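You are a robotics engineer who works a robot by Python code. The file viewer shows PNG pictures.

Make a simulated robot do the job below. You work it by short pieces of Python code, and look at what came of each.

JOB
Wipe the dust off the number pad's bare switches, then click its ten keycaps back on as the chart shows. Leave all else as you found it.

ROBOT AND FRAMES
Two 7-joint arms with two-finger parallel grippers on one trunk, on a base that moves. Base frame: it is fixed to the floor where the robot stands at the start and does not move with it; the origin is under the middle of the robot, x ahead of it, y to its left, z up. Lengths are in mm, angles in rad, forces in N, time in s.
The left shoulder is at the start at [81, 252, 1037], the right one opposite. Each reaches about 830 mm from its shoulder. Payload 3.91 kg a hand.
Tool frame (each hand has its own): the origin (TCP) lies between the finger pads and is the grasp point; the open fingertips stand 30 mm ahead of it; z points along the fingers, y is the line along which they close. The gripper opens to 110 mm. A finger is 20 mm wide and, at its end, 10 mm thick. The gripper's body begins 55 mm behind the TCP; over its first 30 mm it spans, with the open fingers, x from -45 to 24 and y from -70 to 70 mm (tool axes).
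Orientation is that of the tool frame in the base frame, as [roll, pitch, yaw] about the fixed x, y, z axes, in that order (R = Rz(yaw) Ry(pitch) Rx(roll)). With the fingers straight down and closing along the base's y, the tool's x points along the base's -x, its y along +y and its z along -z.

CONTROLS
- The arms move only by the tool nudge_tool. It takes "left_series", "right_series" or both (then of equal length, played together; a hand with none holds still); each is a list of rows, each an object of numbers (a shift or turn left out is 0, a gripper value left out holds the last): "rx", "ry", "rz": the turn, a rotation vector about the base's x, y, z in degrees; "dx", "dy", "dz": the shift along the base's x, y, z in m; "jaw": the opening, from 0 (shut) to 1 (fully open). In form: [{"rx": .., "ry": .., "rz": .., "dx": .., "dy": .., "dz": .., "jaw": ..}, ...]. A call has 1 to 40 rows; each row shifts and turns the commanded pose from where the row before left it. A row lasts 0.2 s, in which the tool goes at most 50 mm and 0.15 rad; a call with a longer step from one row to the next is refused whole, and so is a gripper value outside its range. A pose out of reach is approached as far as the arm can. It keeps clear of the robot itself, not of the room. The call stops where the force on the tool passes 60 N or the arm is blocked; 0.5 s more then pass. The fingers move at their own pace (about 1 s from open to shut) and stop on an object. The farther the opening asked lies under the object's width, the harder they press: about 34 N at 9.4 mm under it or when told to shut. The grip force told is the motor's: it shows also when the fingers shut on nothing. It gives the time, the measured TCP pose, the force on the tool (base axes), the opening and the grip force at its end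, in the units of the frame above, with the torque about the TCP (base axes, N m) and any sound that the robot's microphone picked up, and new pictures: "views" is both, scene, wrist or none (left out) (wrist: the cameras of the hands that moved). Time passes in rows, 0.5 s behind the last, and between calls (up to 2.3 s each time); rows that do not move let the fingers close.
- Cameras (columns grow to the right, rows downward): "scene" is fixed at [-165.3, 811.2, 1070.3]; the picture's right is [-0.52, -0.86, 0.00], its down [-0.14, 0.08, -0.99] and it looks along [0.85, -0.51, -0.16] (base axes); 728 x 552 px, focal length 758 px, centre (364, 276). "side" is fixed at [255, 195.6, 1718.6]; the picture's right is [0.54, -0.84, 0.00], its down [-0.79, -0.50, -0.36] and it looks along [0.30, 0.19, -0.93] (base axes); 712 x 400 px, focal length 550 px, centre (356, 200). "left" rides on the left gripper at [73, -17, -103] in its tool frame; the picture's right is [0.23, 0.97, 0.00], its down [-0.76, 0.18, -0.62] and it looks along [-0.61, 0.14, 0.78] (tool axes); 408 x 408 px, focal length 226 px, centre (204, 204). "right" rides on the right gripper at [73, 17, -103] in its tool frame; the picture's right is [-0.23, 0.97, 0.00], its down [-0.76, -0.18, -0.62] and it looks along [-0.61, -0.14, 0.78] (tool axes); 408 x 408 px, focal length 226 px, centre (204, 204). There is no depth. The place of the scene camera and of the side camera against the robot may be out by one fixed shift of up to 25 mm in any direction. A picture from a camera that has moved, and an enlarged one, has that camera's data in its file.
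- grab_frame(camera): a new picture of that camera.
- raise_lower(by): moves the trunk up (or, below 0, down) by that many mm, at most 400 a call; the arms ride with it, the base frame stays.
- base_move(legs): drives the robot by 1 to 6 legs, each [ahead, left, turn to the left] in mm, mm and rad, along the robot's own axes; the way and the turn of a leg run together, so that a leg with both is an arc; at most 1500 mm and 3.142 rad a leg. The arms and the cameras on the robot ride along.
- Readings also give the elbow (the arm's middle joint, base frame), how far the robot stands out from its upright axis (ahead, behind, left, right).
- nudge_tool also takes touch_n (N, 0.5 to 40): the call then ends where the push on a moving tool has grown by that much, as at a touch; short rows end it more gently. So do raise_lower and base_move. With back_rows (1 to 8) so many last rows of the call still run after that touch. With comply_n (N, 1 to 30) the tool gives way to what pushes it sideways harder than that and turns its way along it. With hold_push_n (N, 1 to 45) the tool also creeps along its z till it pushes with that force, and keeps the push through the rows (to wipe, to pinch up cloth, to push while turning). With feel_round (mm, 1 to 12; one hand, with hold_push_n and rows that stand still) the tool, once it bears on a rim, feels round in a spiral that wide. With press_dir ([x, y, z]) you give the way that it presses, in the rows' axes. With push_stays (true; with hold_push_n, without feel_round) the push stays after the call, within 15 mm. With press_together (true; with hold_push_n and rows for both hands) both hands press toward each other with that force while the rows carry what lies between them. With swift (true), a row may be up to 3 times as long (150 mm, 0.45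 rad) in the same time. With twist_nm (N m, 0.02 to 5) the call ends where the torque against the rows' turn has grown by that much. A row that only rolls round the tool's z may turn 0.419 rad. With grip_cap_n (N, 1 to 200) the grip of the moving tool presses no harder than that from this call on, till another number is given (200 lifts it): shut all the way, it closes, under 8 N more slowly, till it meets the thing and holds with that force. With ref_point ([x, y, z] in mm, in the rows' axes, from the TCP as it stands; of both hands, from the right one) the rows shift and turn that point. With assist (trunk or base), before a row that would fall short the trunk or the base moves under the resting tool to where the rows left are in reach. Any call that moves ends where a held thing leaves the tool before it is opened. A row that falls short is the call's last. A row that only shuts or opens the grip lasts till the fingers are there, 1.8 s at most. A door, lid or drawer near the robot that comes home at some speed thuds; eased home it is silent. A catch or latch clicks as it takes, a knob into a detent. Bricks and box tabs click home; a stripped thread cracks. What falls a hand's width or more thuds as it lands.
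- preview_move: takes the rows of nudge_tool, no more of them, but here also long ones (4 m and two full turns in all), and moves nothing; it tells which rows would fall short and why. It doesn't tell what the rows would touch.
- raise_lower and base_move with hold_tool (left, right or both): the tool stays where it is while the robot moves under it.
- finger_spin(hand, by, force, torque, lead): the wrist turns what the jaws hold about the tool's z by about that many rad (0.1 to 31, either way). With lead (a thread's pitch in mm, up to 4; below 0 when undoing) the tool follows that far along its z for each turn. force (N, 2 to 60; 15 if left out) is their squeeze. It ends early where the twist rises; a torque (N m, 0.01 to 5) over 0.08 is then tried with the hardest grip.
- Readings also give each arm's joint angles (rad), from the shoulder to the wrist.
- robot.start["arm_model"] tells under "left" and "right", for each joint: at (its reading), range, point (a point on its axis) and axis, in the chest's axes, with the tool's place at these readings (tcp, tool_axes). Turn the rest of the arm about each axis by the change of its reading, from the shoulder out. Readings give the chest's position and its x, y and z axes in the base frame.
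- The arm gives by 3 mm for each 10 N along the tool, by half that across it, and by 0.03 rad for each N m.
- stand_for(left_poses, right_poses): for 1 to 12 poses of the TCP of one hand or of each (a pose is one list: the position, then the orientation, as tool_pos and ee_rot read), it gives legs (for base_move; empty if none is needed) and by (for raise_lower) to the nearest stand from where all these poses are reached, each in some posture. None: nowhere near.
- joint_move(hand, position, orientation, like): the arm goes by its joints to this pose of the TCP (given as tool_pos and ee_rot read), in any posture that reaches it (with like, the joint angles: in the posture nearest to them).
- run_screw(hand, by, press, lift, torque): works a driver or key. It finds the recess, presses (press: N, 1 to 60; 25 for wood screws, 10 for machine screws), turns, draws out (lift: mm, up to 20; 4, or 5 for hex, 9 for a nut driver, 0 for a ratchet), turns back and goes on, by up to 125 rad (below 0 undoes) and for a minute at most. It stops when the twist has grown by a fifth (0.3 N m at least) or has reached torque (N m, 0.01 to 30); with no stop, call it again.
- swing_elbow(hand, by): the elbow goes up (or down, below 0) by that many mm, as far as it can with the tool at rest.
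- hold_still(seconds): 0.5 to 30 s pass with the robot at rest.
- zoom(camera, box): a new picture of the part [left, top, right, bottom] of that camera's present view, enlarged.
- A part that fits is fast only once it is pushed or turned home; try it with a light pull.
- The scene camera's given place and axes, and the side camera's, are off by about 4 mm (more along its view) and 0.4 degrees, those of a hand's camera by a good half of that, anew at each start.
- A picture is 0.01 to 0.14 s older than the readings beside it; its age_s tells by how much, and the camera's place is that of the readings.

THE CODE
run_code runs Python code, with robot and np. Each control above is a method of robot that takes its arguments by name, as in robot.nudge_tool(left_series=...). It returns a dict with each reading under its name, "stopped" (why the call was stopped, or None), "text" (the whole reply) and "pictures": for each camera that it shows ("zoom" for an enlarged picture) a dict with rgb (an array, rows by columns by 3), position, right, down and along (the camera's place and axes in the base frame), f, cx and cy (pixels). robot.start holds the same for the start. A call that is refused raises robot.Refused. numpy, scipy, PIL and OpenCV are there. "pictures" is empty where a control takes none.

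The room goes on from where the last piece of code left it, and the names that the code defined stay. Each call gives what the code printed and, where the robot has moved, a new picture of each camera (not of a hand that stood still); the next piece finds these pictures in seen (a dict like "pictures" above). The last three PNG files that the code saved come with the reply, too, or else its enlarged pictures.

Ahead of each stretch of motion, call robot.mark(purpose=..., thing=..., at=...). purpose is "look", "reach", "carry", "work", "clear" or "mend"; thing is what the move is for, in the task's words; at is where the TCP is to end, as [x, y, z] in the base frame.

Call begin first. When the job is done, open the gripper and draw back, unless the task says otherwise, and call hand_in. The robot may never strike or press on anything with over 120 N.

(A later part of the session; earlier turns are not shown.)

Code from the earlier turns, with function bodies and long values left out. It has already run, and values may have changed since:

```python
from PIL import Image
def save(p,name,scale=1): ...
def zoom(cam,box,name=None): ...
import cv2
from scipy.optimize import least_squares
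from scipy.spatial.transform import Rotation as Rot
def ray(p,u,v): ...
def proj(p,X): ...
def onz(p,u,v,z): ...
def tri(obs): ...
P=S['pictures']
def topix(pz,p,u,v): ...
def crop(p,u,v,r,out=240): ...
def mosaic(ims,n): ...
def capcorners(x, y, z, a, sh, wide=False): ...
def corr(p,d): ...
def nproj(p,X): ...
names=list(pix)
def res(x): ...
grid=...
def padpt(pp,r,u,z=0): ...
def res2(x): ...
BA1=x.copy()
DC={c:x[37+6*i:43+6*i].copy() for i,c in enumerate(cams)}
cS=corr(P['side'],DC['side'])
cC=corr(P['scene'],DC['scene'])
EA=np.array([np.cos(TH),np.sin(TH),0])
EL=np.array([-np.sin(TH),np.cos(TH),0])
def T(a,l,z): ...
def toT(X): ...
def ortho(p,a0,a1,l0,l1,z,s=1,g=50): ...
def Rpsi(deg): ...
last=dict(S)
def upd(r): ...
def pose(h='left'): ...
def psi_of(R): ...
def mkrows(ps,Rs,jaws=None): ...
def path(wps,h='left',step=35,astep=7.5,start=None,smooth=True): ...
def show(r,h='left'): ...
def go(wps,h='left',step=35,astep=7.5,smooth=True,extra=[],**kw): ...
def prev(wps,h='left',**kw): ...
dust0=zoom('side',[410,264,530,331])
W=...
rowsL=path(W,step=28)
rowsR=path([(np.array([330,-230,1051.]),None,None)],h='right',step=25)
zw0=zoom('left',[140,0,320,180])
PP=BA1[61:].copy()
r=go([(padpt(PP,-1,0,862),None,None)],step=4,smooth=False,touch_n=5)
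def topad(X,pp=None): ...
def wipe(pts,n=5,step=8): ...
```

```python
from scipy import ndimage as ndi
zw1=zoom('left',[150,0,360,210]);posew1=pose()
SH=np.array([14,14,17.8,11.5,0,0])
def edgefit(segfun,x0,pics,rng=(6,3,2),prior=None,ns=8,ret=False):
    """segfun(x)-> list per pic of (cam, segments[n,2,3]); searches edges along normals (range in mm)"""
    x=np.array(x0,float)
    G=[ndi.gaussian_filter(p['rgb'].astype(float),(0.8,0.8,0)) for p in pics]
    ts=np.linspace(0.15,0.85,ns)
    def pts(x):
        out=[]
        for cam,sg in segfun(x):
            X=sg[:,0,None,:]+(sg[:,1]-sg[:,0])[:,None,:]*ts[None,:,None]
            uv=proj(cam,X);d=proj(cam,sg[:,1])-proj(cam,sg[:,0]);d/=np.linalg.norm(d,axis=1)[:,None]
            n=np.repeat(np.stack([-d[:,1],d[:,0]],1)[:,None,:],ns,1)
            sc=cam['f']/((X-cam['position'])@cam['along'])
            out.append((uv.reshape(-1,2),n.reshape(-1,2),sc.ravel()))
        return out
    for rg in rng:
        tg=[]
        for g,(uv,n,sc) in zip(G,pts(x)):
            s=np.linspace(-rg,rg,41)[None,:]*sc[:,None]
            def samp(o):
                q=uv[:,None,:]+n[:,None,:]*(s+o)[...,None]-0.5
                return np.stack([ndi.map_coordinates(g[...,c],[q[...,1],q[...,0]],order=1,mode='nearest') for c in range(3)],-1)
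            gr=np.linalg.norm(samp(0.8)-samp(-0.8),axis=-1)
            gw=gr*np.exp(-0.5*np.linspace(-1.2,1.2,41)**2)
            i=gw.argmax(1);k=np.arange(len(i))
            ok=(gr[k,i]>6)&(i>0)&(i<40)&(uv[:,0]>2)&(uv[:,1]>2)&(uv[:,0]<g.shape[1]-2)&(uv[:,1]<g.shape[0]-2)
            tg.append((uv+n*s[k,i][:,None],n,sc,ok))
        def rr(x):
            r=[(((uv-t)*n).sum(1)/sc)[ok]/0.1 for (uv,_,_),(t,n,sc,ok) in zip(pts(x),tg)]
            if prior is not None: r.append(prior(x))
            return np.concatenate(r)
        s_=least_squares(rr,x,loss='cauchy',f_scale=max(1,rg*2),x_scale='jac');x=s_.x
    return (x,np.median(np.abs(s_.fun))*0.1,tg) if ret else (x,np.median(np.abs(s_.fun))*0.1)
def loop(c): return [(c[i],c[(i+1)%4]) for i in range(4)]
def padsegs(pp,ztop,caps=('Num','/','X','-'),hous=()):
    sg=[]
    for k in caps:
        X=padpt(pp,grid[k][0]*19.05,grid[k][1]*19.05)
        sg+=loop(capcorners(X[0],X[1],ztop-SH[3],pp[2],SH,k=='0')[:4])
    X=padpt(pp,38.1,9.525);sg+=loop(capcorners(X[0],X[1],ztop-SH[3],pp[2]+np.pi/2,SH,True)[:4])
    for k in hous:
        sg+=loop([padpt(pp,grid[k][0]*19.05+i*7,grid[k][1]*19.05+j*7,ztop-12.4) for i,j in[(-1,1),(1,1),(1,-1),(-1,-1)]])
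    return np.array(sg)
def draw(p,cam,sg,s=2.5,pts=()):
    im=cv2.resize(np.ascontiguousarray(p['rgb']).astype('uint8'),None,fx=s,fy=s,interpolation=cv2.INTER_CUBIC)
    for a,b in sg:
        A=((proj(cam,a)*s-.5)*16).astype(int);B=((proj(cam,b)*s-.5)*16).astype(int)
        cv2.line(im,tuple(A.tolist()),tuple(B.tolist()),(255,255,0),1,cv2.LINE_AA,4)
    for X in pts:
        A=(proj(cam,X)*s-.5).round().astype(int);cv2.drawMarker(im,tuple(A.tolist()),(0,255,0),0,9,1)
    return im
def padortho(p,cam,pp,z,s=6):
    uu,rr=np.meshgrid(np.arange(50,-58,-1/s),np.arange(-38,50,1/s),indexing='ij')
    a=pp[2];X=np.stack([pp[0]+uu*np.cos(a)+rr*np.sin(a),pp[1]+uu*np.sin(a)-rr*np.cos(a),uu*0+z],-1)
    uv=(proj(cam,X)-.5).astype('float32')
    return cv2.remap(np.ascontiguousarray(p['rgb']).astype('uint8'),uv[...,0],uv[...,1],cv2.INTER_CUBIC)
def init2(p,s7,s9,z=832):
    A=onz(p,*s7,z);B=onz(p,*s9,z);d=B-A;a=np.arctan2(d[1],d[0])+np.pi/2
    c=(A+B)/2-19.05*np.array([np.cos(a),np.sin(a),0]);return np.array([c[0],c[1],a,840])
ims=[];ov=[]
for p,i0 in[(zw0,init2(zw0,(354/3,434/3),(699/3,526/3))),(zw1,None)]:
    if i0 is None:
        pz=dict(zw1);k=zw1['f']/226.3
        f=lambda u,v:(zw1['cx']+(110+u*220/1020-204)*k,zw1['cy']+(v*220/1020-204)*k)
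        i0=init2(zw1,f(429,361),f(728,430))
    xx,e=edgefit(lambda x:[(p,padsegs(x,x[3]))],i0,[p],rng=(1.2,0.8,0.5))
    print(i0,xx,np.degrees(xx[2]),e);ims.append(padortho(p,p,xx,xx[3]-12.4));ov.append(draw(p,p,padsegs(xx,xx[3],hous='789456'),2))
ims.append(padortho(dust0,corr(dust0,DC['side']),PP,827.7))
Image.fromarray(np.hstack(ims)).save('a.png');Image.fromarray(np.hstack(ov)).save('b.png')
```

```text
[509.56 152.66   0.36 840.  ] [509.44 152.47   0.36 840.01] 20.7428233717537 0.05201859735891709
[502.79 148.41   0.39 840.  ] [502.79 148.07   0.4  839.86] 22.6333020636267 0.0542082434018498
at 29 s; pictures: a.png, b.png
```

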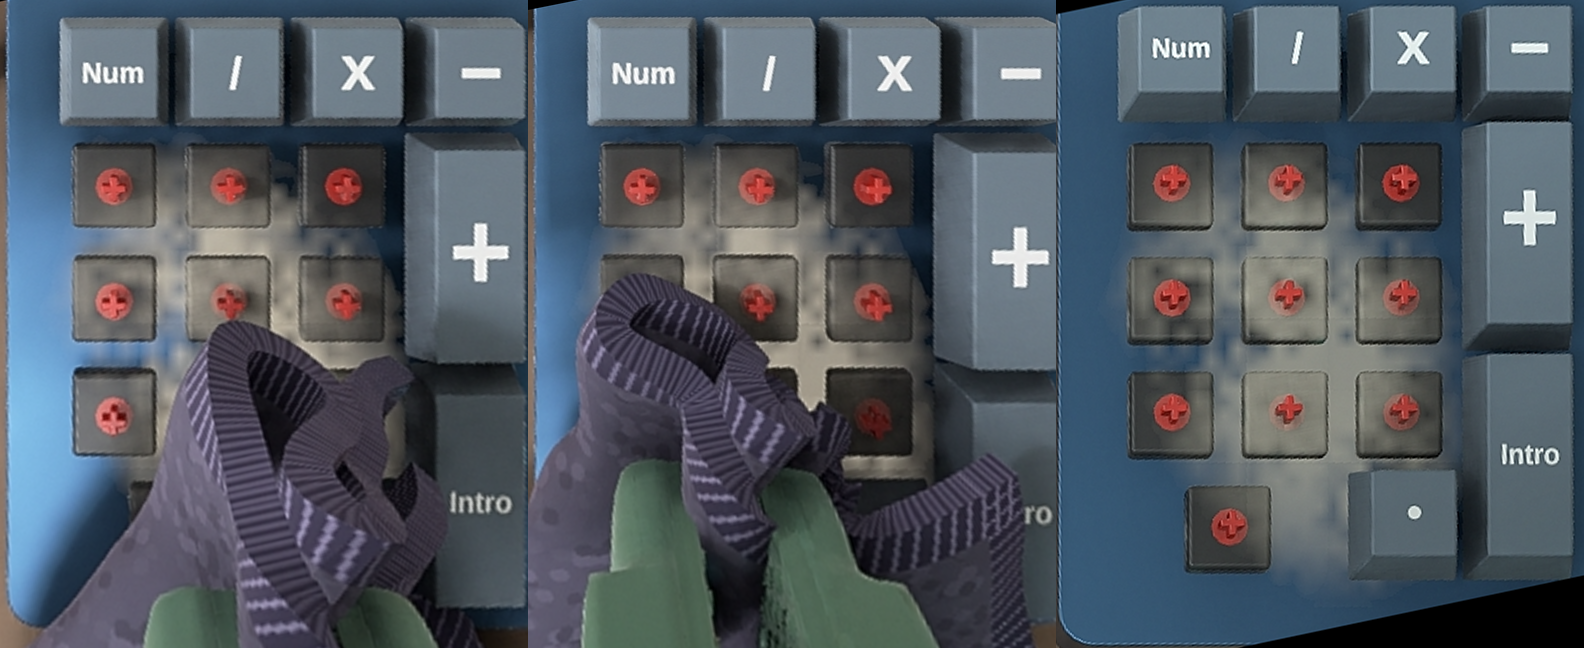

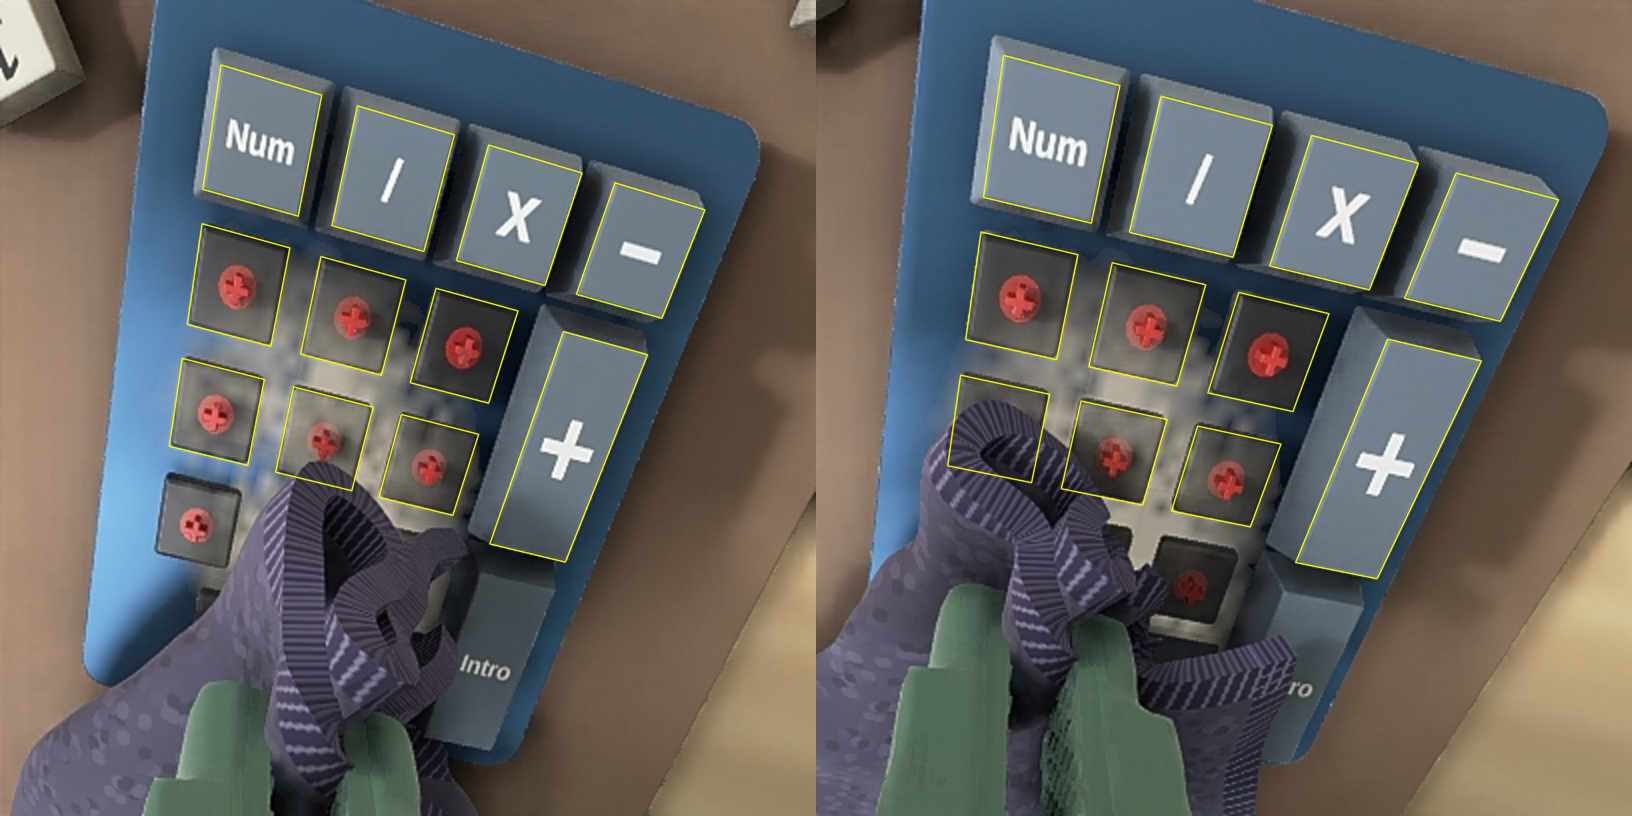

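```python
PP[:3]=xx[:3]
robot.mark(purpose='work',thing="number pad's bare switches",at=padpt(PP,-8,-22,868).tolist())
wipe([(-6,-15),(0,14)],n=10)
save(zoom('scene',[485,300,635,412]),'b.png',1.5)
wipe([(2,-10),(4,14),(-2,-10),(-6,14),(-8,-22)],n=10)
def fitpad(p,x0=None,cam=None,**kw):
    cam=p if cam is None else cam
    x0=np.r_[PP[:3],840] if x0 is None else x0
    return edgefit(lambda x:[(cam,padsegs(x,x[3],**kw))],x0,[p],rng=(1.2,0.8,0.5))
zw2=zoom('left',[130,0,350,220]);save(zw2,'a.png',2.5)
save(zoom('scene',[485,300,635,412]),'c.png',1.5)
```

```text
t 30.6 stopped None | pos [512.1 151.4 868.4] T [531.96 -46.82 868.4 ] psi -159.26 z-axis [   -7.     2. -1000.] | F [-7.1, 1.7, 10.2] M [0.08, 0.29, 0.06] w 8.5 g 25.0
    left joints allow a turn about the tool's z of : [1.396, -4.538]
pad coords [0.51 9.87]
t 35.1 stopped None | pos [484.9 148.4 868.3] T [505.55 -39.64 868.3 ] psi -159.09 z-axis [    5.     4. -1000.] | F [3.4, 2.0, 8.5] M [0.05, -0.09, 0.03] w 8.2 g 24.1
    left joints allow a turn about the tool's z of : [1.396, -4.538]
pad coords [ -7.18 -16.39]
at 36 s; pictures: scene, left, side, b.png, a.png, c.png
```

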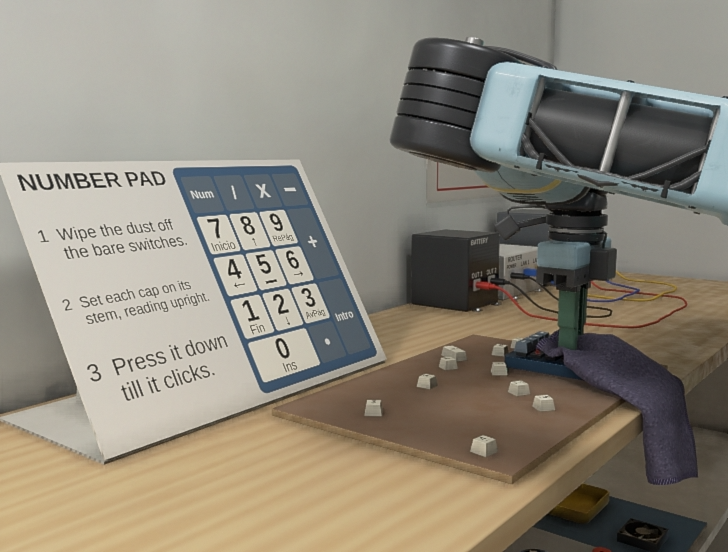

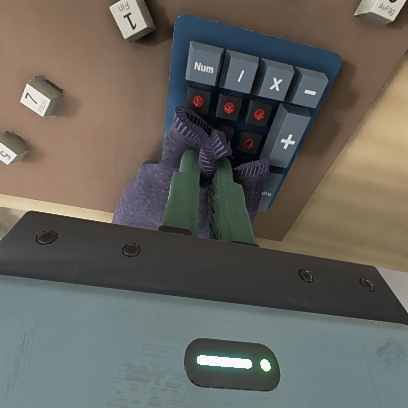

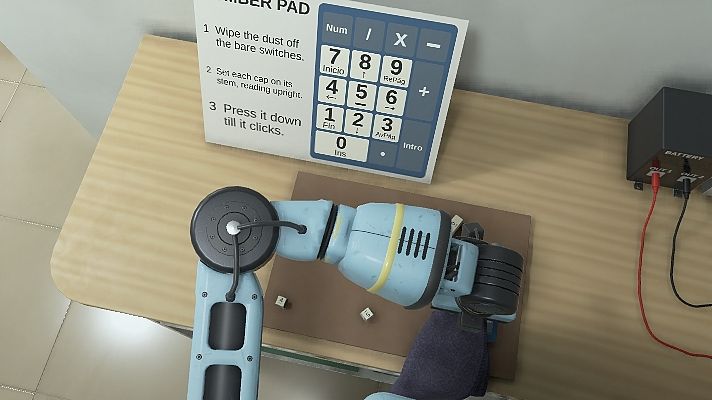

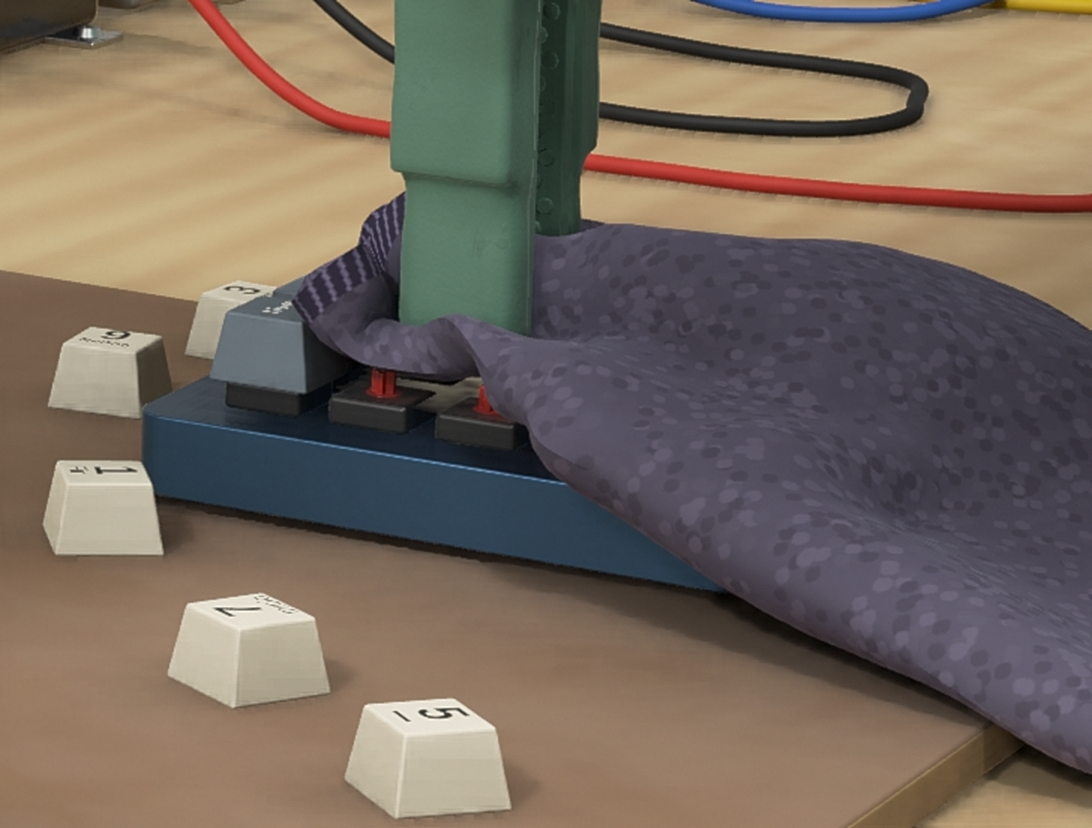

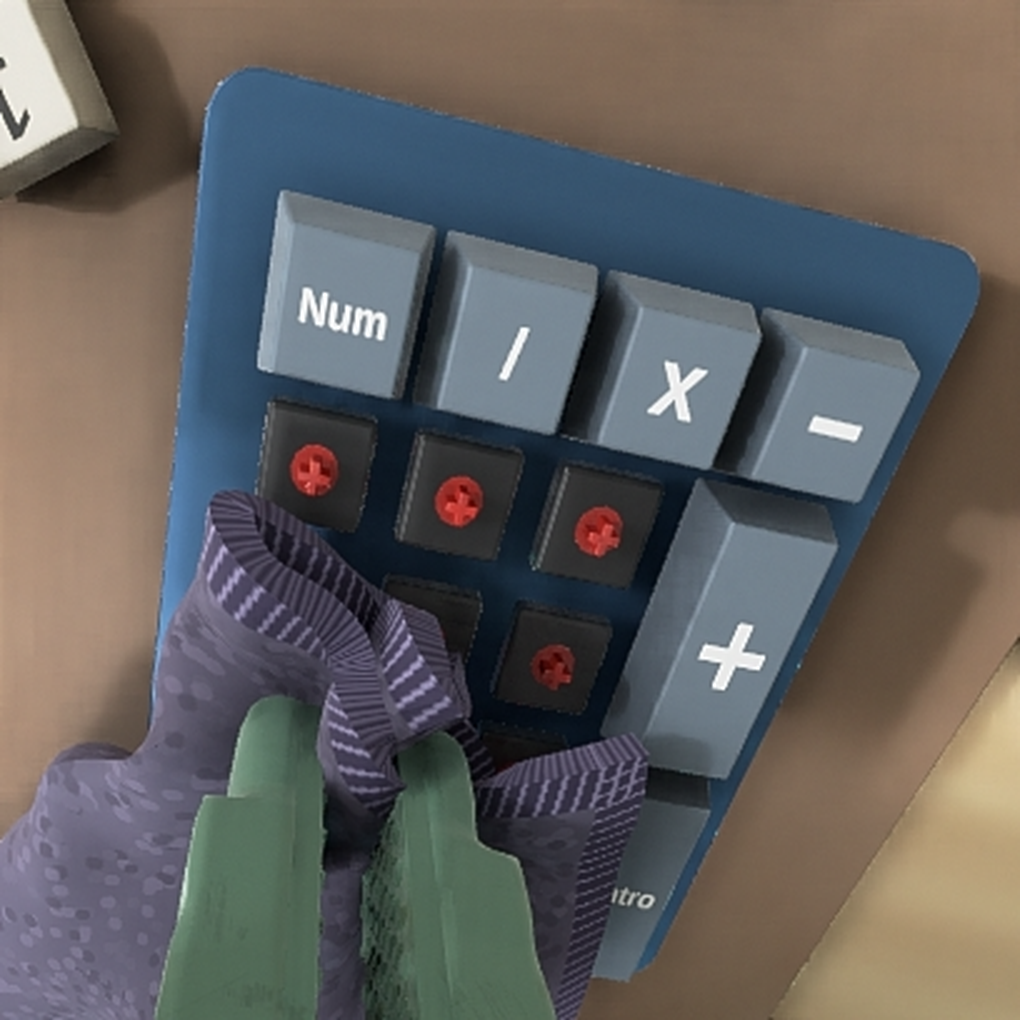

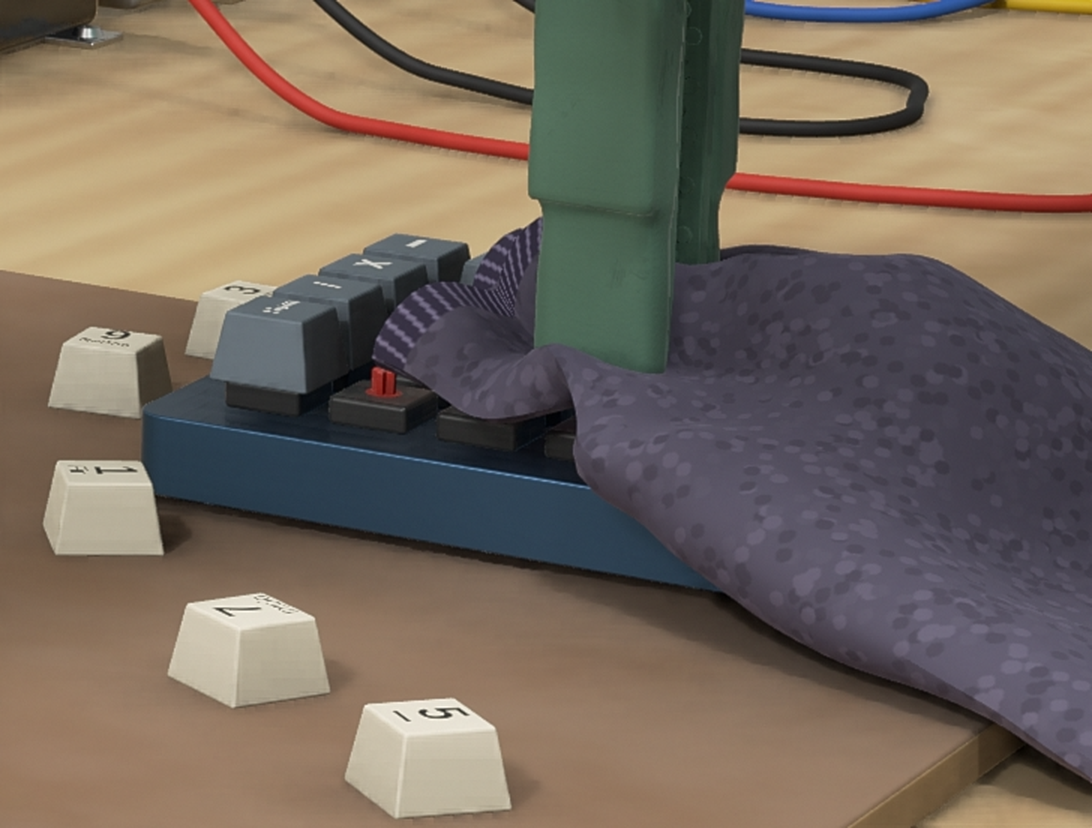

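```python
robot.mark(purpose='work',thing="number pad's bare switches",at=padpt(PP,-8,-12,868).tolist())
wipe([(-9,-37),(-8,-12),(7,-9),(-14,-10),(-10,-37),(-8,-12),(-8,-37),(-8,-8)],n=10)
robot.mark(purpose='carry',thing='cloth',at=T(725,510,840).tolist())
r=go([(padpt(PP,-8,-14,900),None,None),(padpt(PP,-5,-55,960),None,None)],step=22)
zw3=zoom('left',[140,0,300,160]);save(zw3,'a.png',2.5)
save(zoom('scene',[485,300,635,412]),'c.png',1.5)
```

```text
t 41.2 stopped None | pos [487.5 151.  867.3] T [508.92 -38.18 867.3 ] psi -159.26 z-axis [   -3.     3. -1000.] | F [-3.3, 0.4, 10.9] M [0.03, 0.15, 0.0] w 8.2 g 24.2
    left joints allow a turn about the tool's z of : [1.396, -4.538]
pad coords [ -8.58 -12.99]
t 43.0 stopped None | pos [452.6 132.5 957.1] T [469.67 -42.6  957.1 ] psi -159.26 z-axis [    3.     4. -1000.] | F [0.3, -0.3, -0.9] M [0.02, 0.0, 0.06] w 8.2 g 23.8
    left joints allow a turn about the tool's z of : [1.571, -4.538]
at 43 s; pictures: scene, left, side, a.png, c.png
```

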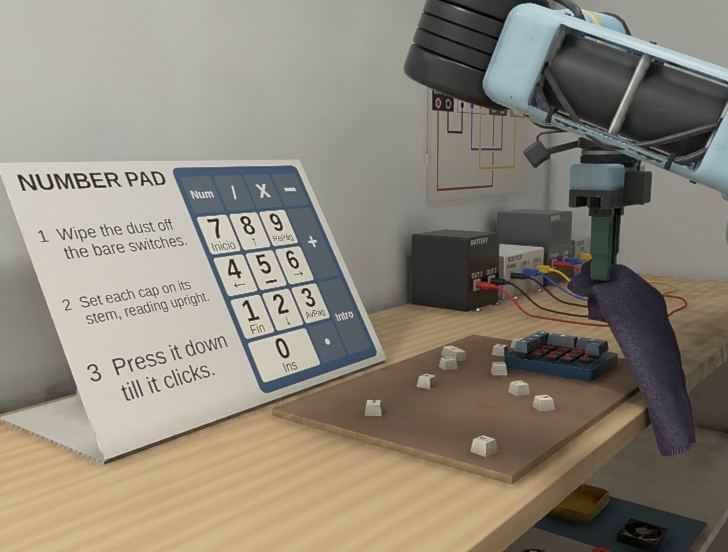

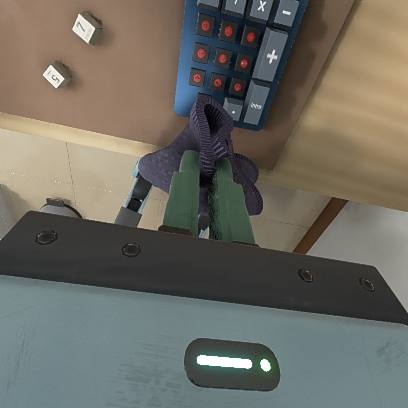

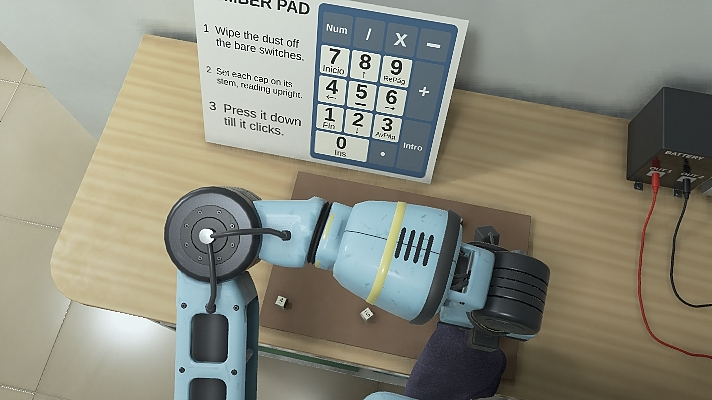

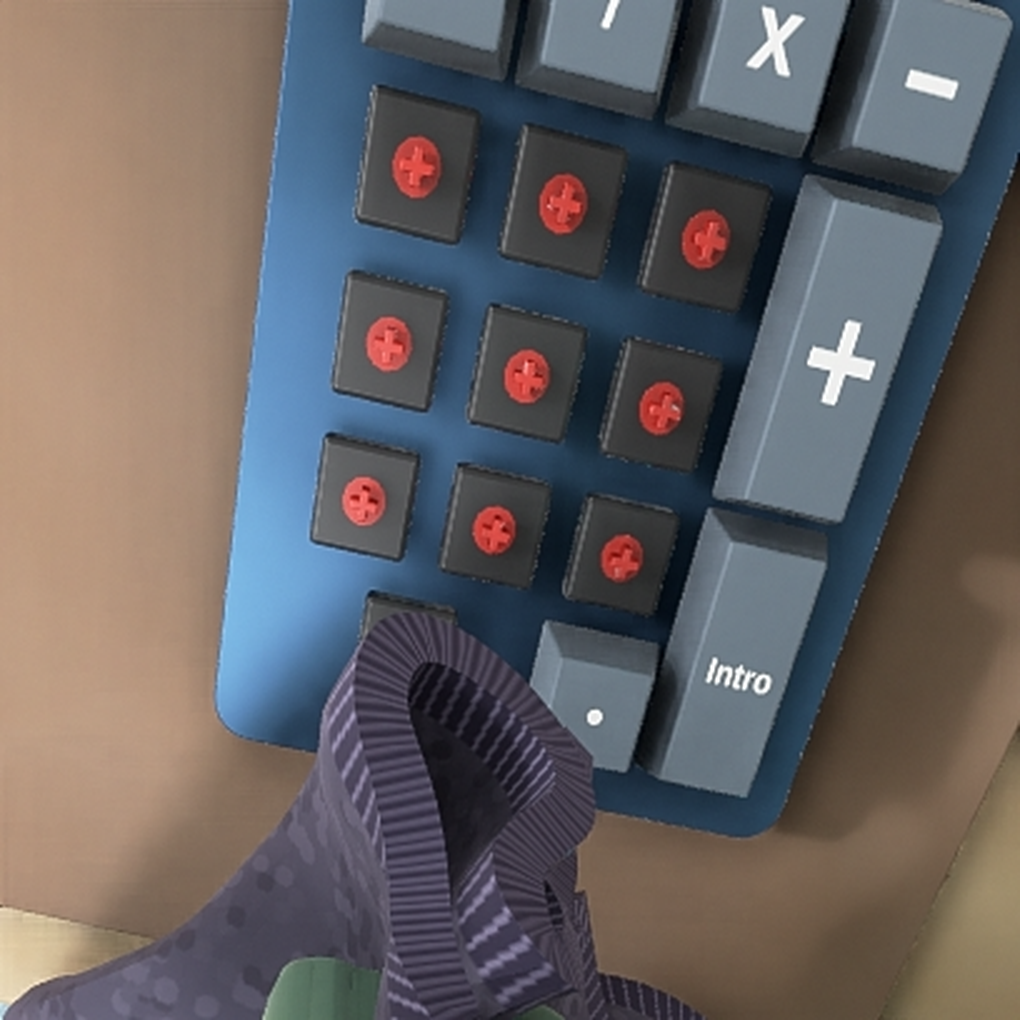

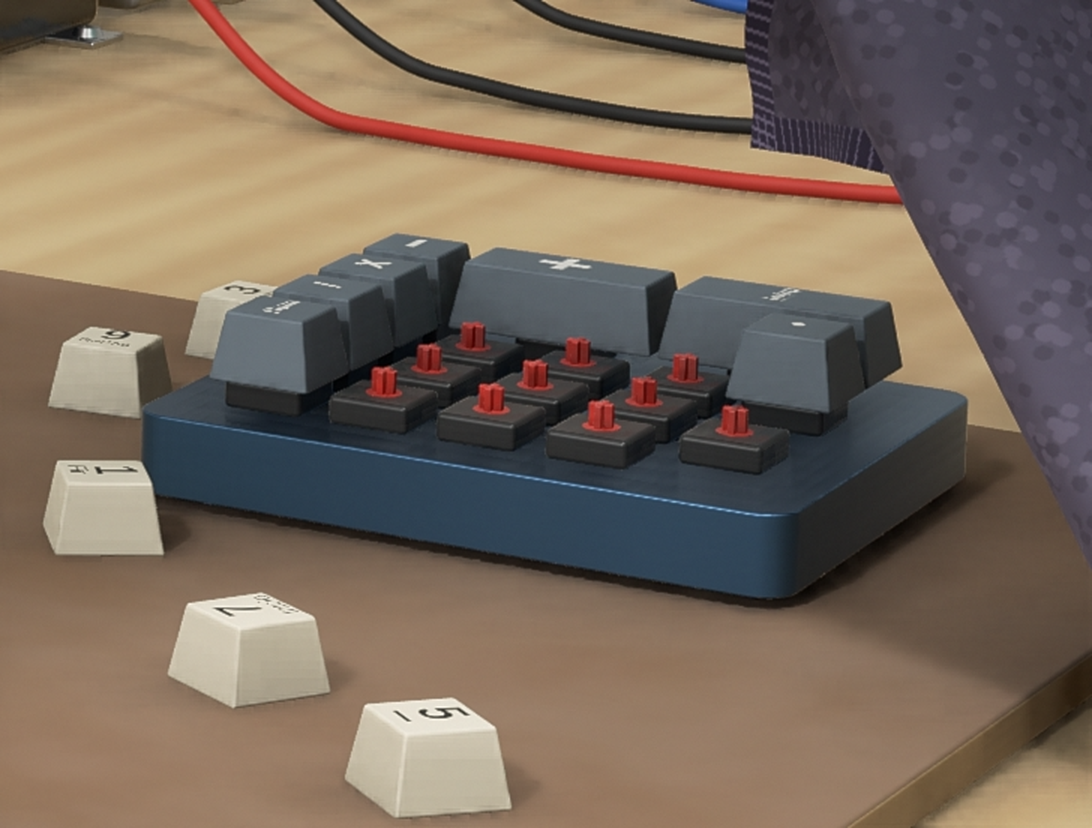

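```python
posew3=pose()
robot.mark(purpose='carry',thing='cloth',at=T(720,508,840).tolist())
r=go([(T(445,-30,1075),Rpsi(-140),None),(T(450,170,1088),Rpsi(-75),None),(T(540,390,1085),Rpsi(-10),None),(T(640,505,1040),Rpsi(21.5),None)],step=30)
zp2=zoom('side',[408,268,528,335]);save(zp2,'a.png',2)
zp2s=zoom('scene',[498,310,622,404])
```

```text
t 49.3 stopped None | pos [ 411.4  704.2 1040.4] T [ 640.86  504.42 1040.4 ] psi 21.52 z-axis [    6.     4. -1000.] | F [-0.6, 0.3, -0.2] M [0.01, 0.01, -0.15] w 8.2 g 24.6
    left joints allow a turn about the tool's z of : [2.967, -3.316]
at 50 s; pictures: scene, left, side, a.png
```

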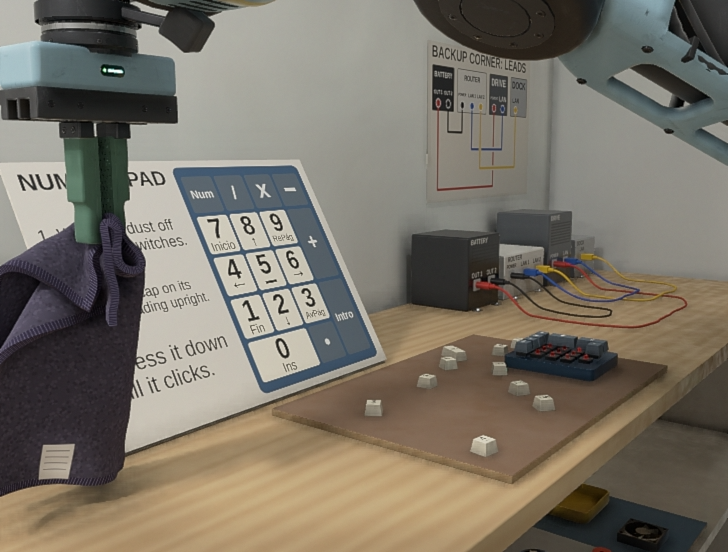

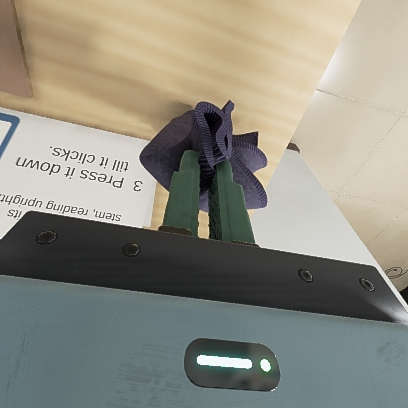

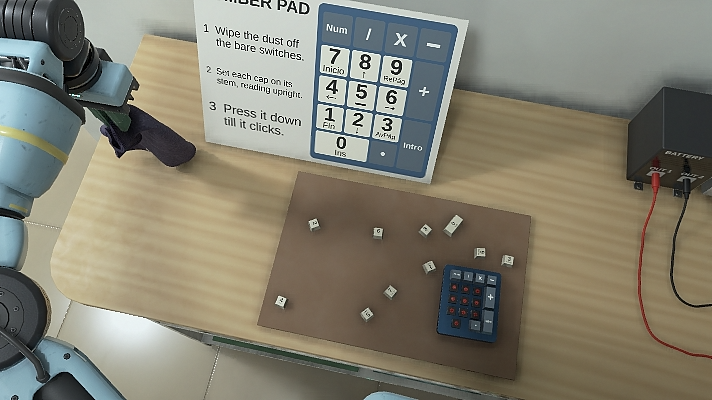

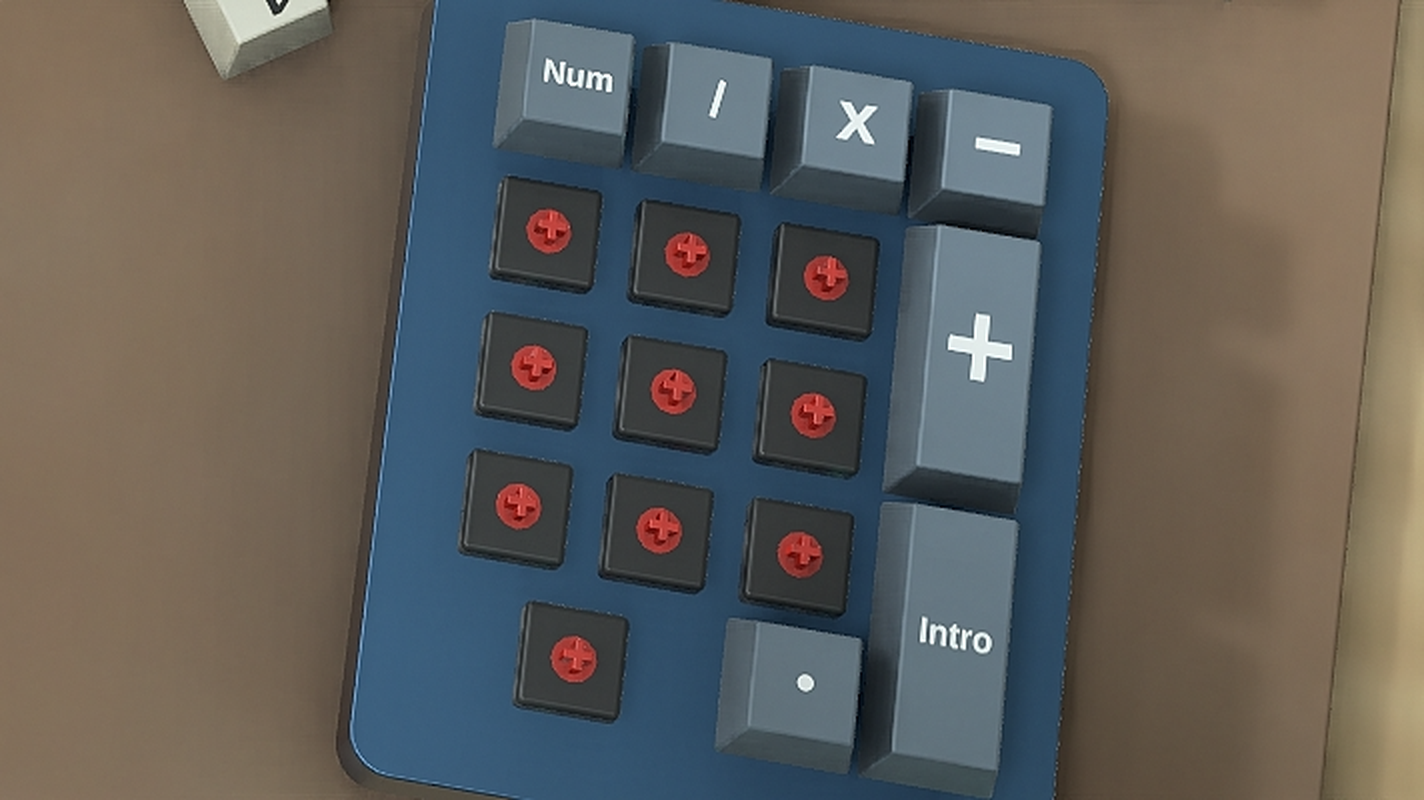

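```python
print(last['robot x, y, heading'],seen['side']['position'],seen['scene']['position'],seen['scene']['along'])
print(toT(tri([(cS,192,153),(cC,115,478)])[0]))
def lean(R,deg,dirv):
    ax=np.cross([0,0,-1.],dirv/np.linalg.norm(dirv)); return Rot.from_rotvec(ax*np.radians(deg)).as_matrix()@R
W=[(T(735,522,1010),lean(Rpsi(21.5),10,EA),None),(T(795,522,960),lean(Rpsi(21.5),22,EA),None),(T(780,520,905),lean(Rpsi(21.5),18,EA),None),(T(718,510,848),Rpsi(21.5),None)]
prev(W,step=24)
```

```text
[-1.1, -0.1, 0.003] [ 255.   195.6 1718.6] [-165.3  811.2 1070.3] [ 0.85 -0.51 -0.16]
[697.33 471.45 803.2 ]
15 left hand would fall short: row 7 (row 7: the arm is stretched; short by 12.0 mm and 0.035 rad; another posture of the arm reaches the last pose; with assist the robot looks for a place from which the rows are in reach)
at 53 s; pictures: scene, side
```

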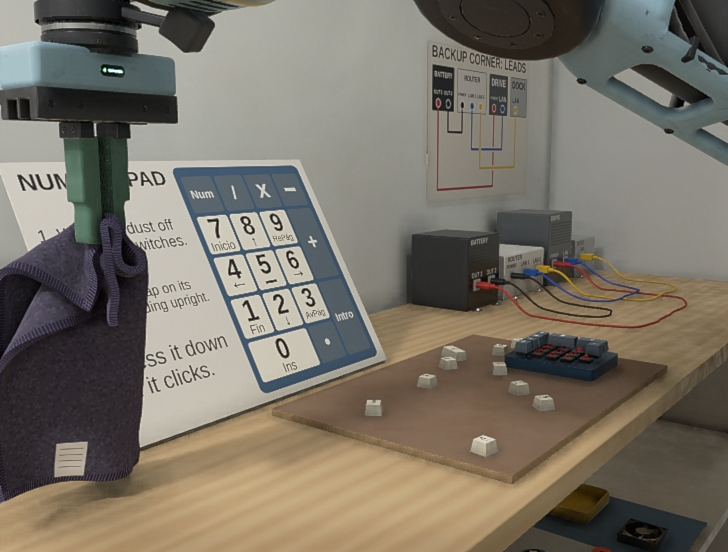

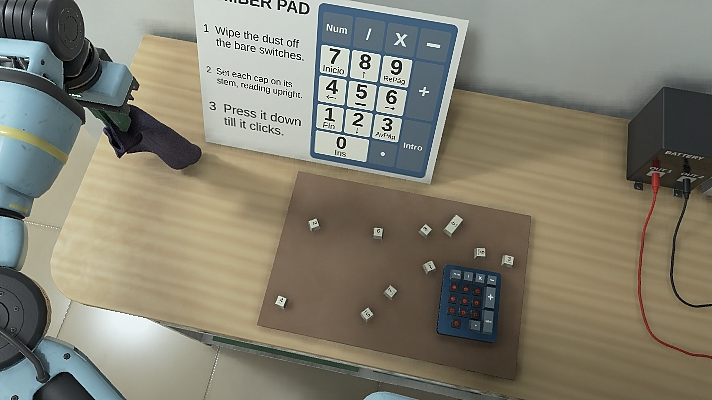

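```python
dv=EA*.95+EL*.3
W=[(T(670,528,1040),lean(Rpsi(21.5),5,dv),None),(T(735,528,1015),lean(Rpsi(21.5),17,dv),None),(T(788,526,960),lean(Rpsi(21.5),27,dv),None),(T(775,522,905),lean(Rpsi(21.5),20,EA),None),(T(718,512,848),Rpsi(21.5),None)]
rows=path(W,step=24);t=robot.preview_move(left_series=rows)['text'];print(t)
if 'every row' in t:
    r=go(W,step=24)
    save(zoom('scene',[0,370,200,535]),'a.png',1.5)
```

```text
every row is in reach
t 57.8 stopped None | pos [479.5 739.  847.3] T [716.98 511.84 847.3 ] psi 21.52 z-axis [   -3.    -4. -1000.] | F [-0.2, -0.5, -0.2] M [0.08, 0.01, -0.02] w 8.2 g 24.8
    left joints allow a turn about the tool's z of : [2.618, -3.316]
at 58 s; pictures: scene, left, side, a.png
```

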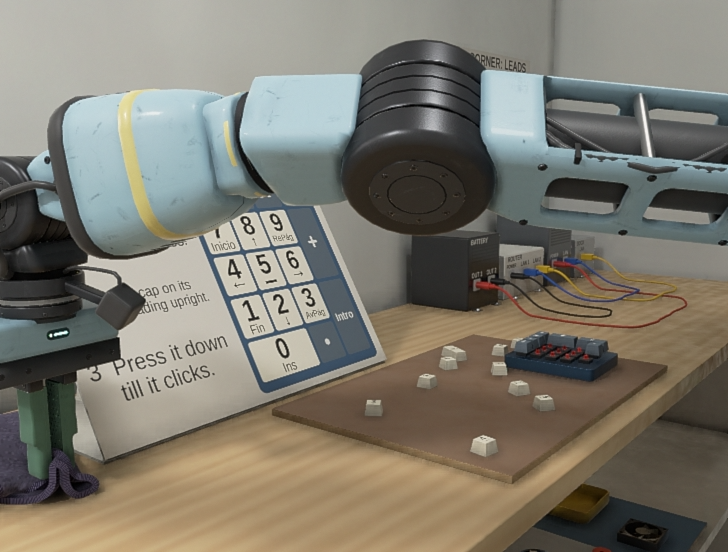

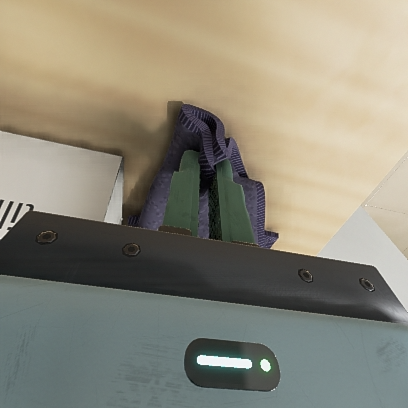

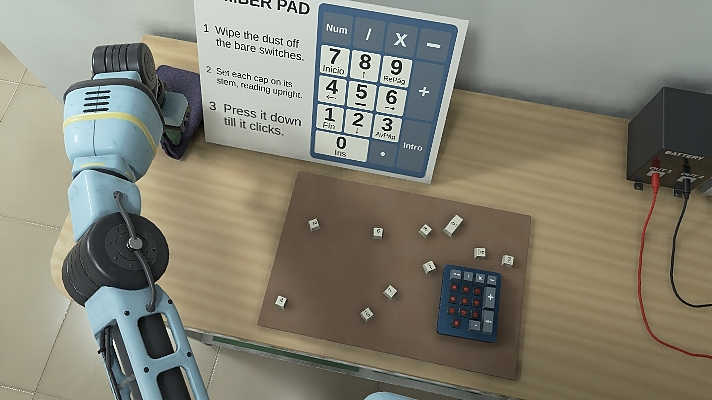

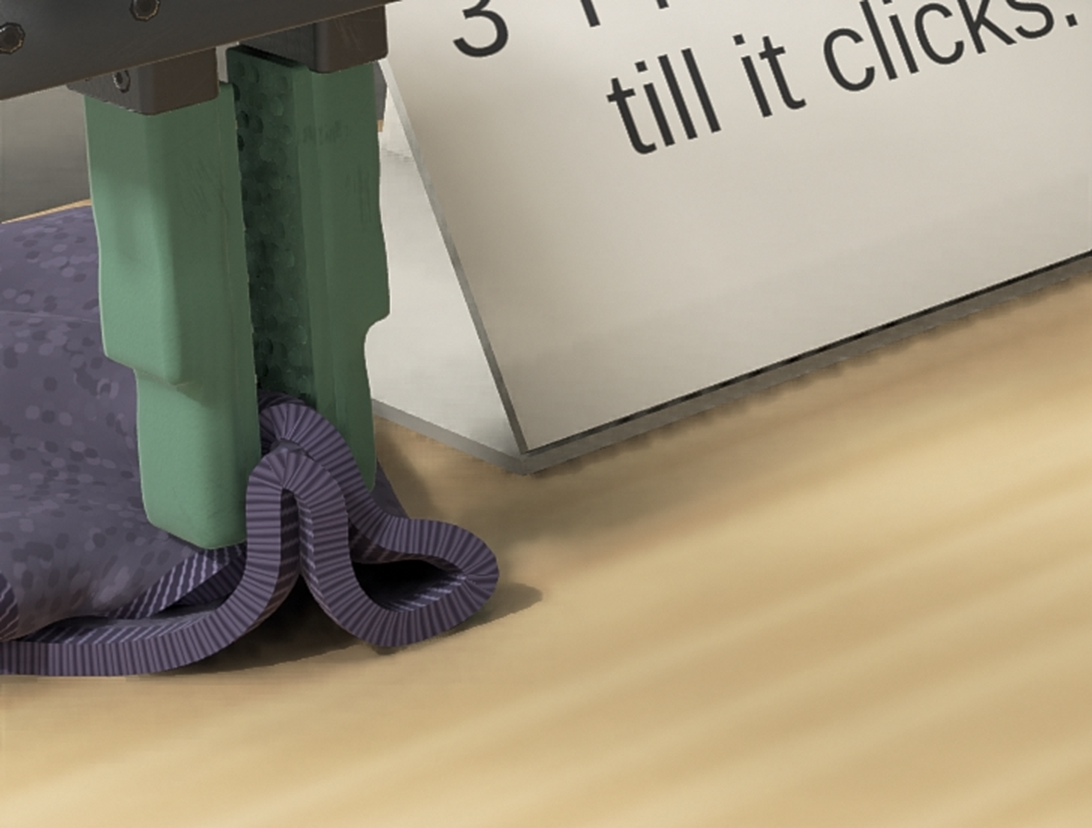

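```python
CAP={k:BA1[3*i:3*i+3].copy() for i,k in enumerate(names)}
robot.mark(purpose='clear',thing='cloth',at=T(705,510,905).tolist())
r=upd(robot.nudge_tool(left_series=[{'dz':-0.003,'jaw':40/110},{}]+path([(T(706,511,905),None,None)],start=(pose()[0]-[0,0,3],pose()[1]))));show(r)
c=CAP['6'];robot.mark(purpose='reach',thing='keycap 6',at=[c[0],c[1],844])
r=go([(T(645,380,925),Rpsi(-10),None),([c[0]+1,c[1]+.5,880],Rpsi(np.degrees(c[2])-90),30)])
def hz(X,rad=45,name=None,s=2.5):
    """hand-camera zoom round world point X"""
    p,R=pose();Xt=R.T@(np.asarray(X)-p)-np.array([73,-17,-103.])
    z=Xt@[-.6065,.1413,.7824];u=204+226.3*(Xt@[.2277,.9737,0])/z;v=204+226.3*(Xt@[-.7618,.1786,-.6227])/z
    u=np.clip(u,rad,408-rad);v=np.clip(v,rad,408-rad)
    q=zoom('left',[float(u-rad),float(v-rad),float(u+rad),float(v+rad)]);q['pose']=pose();q['w']=last['left_gripper_width']
    if name: save(q,name,s)
    return q
def fz(c,X,name=None,k=6,s=1.5):
    u,v=proj(corr(P[c],DC[c]),X);H,W_=P[c]['rgb'].shape[:2];w,h=W_/2/k,H/2/k
    u=np.clip(u,w,W_-w);v=np.clip(v,h,H-h)
    q=zoom(c,[float(u-w),float(v-h),float(u+w),float(v+h)]);q['pose']=pose();q['w']=last['left_gripper_width']
    if name: save(q,name,s)
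    return q
h6=hz([c[0],c[1],832],60,'a.png');s6=fz('scene',[c[0],c[1],845],'b.png');zc2=zoom('side',[115,58,235,162],'c.png')
```

```text
t 59.3 stopped None | pos [468.6 735.2 903.1] T [705.45 512.3  903.1 ] psi 21.52 z-axis [   -3.    -4. -1000.] | F [2.0, 0.3, 0.0] M [0.03, -0.01, 0.01] w 40.3 g 0.1
    left joints allow a turn about the tool's z of : [2.793, -3.316]
t 62.5 stopped None | pos [530.6 327.2 880.8] T [613.6  109.97 880.8 ] psi -65.69 z-axis [    4.     3. -1000.] | F [-0.5, -0.4, 0.4] M [0.0, -0.04, 0.01] w 30.3 g 0.1
    left joints allow a turn about the tool's z of : [2.443, -3.665]
at 62 s; pictures: scene, left, side, a.png, b.png, c.png
```

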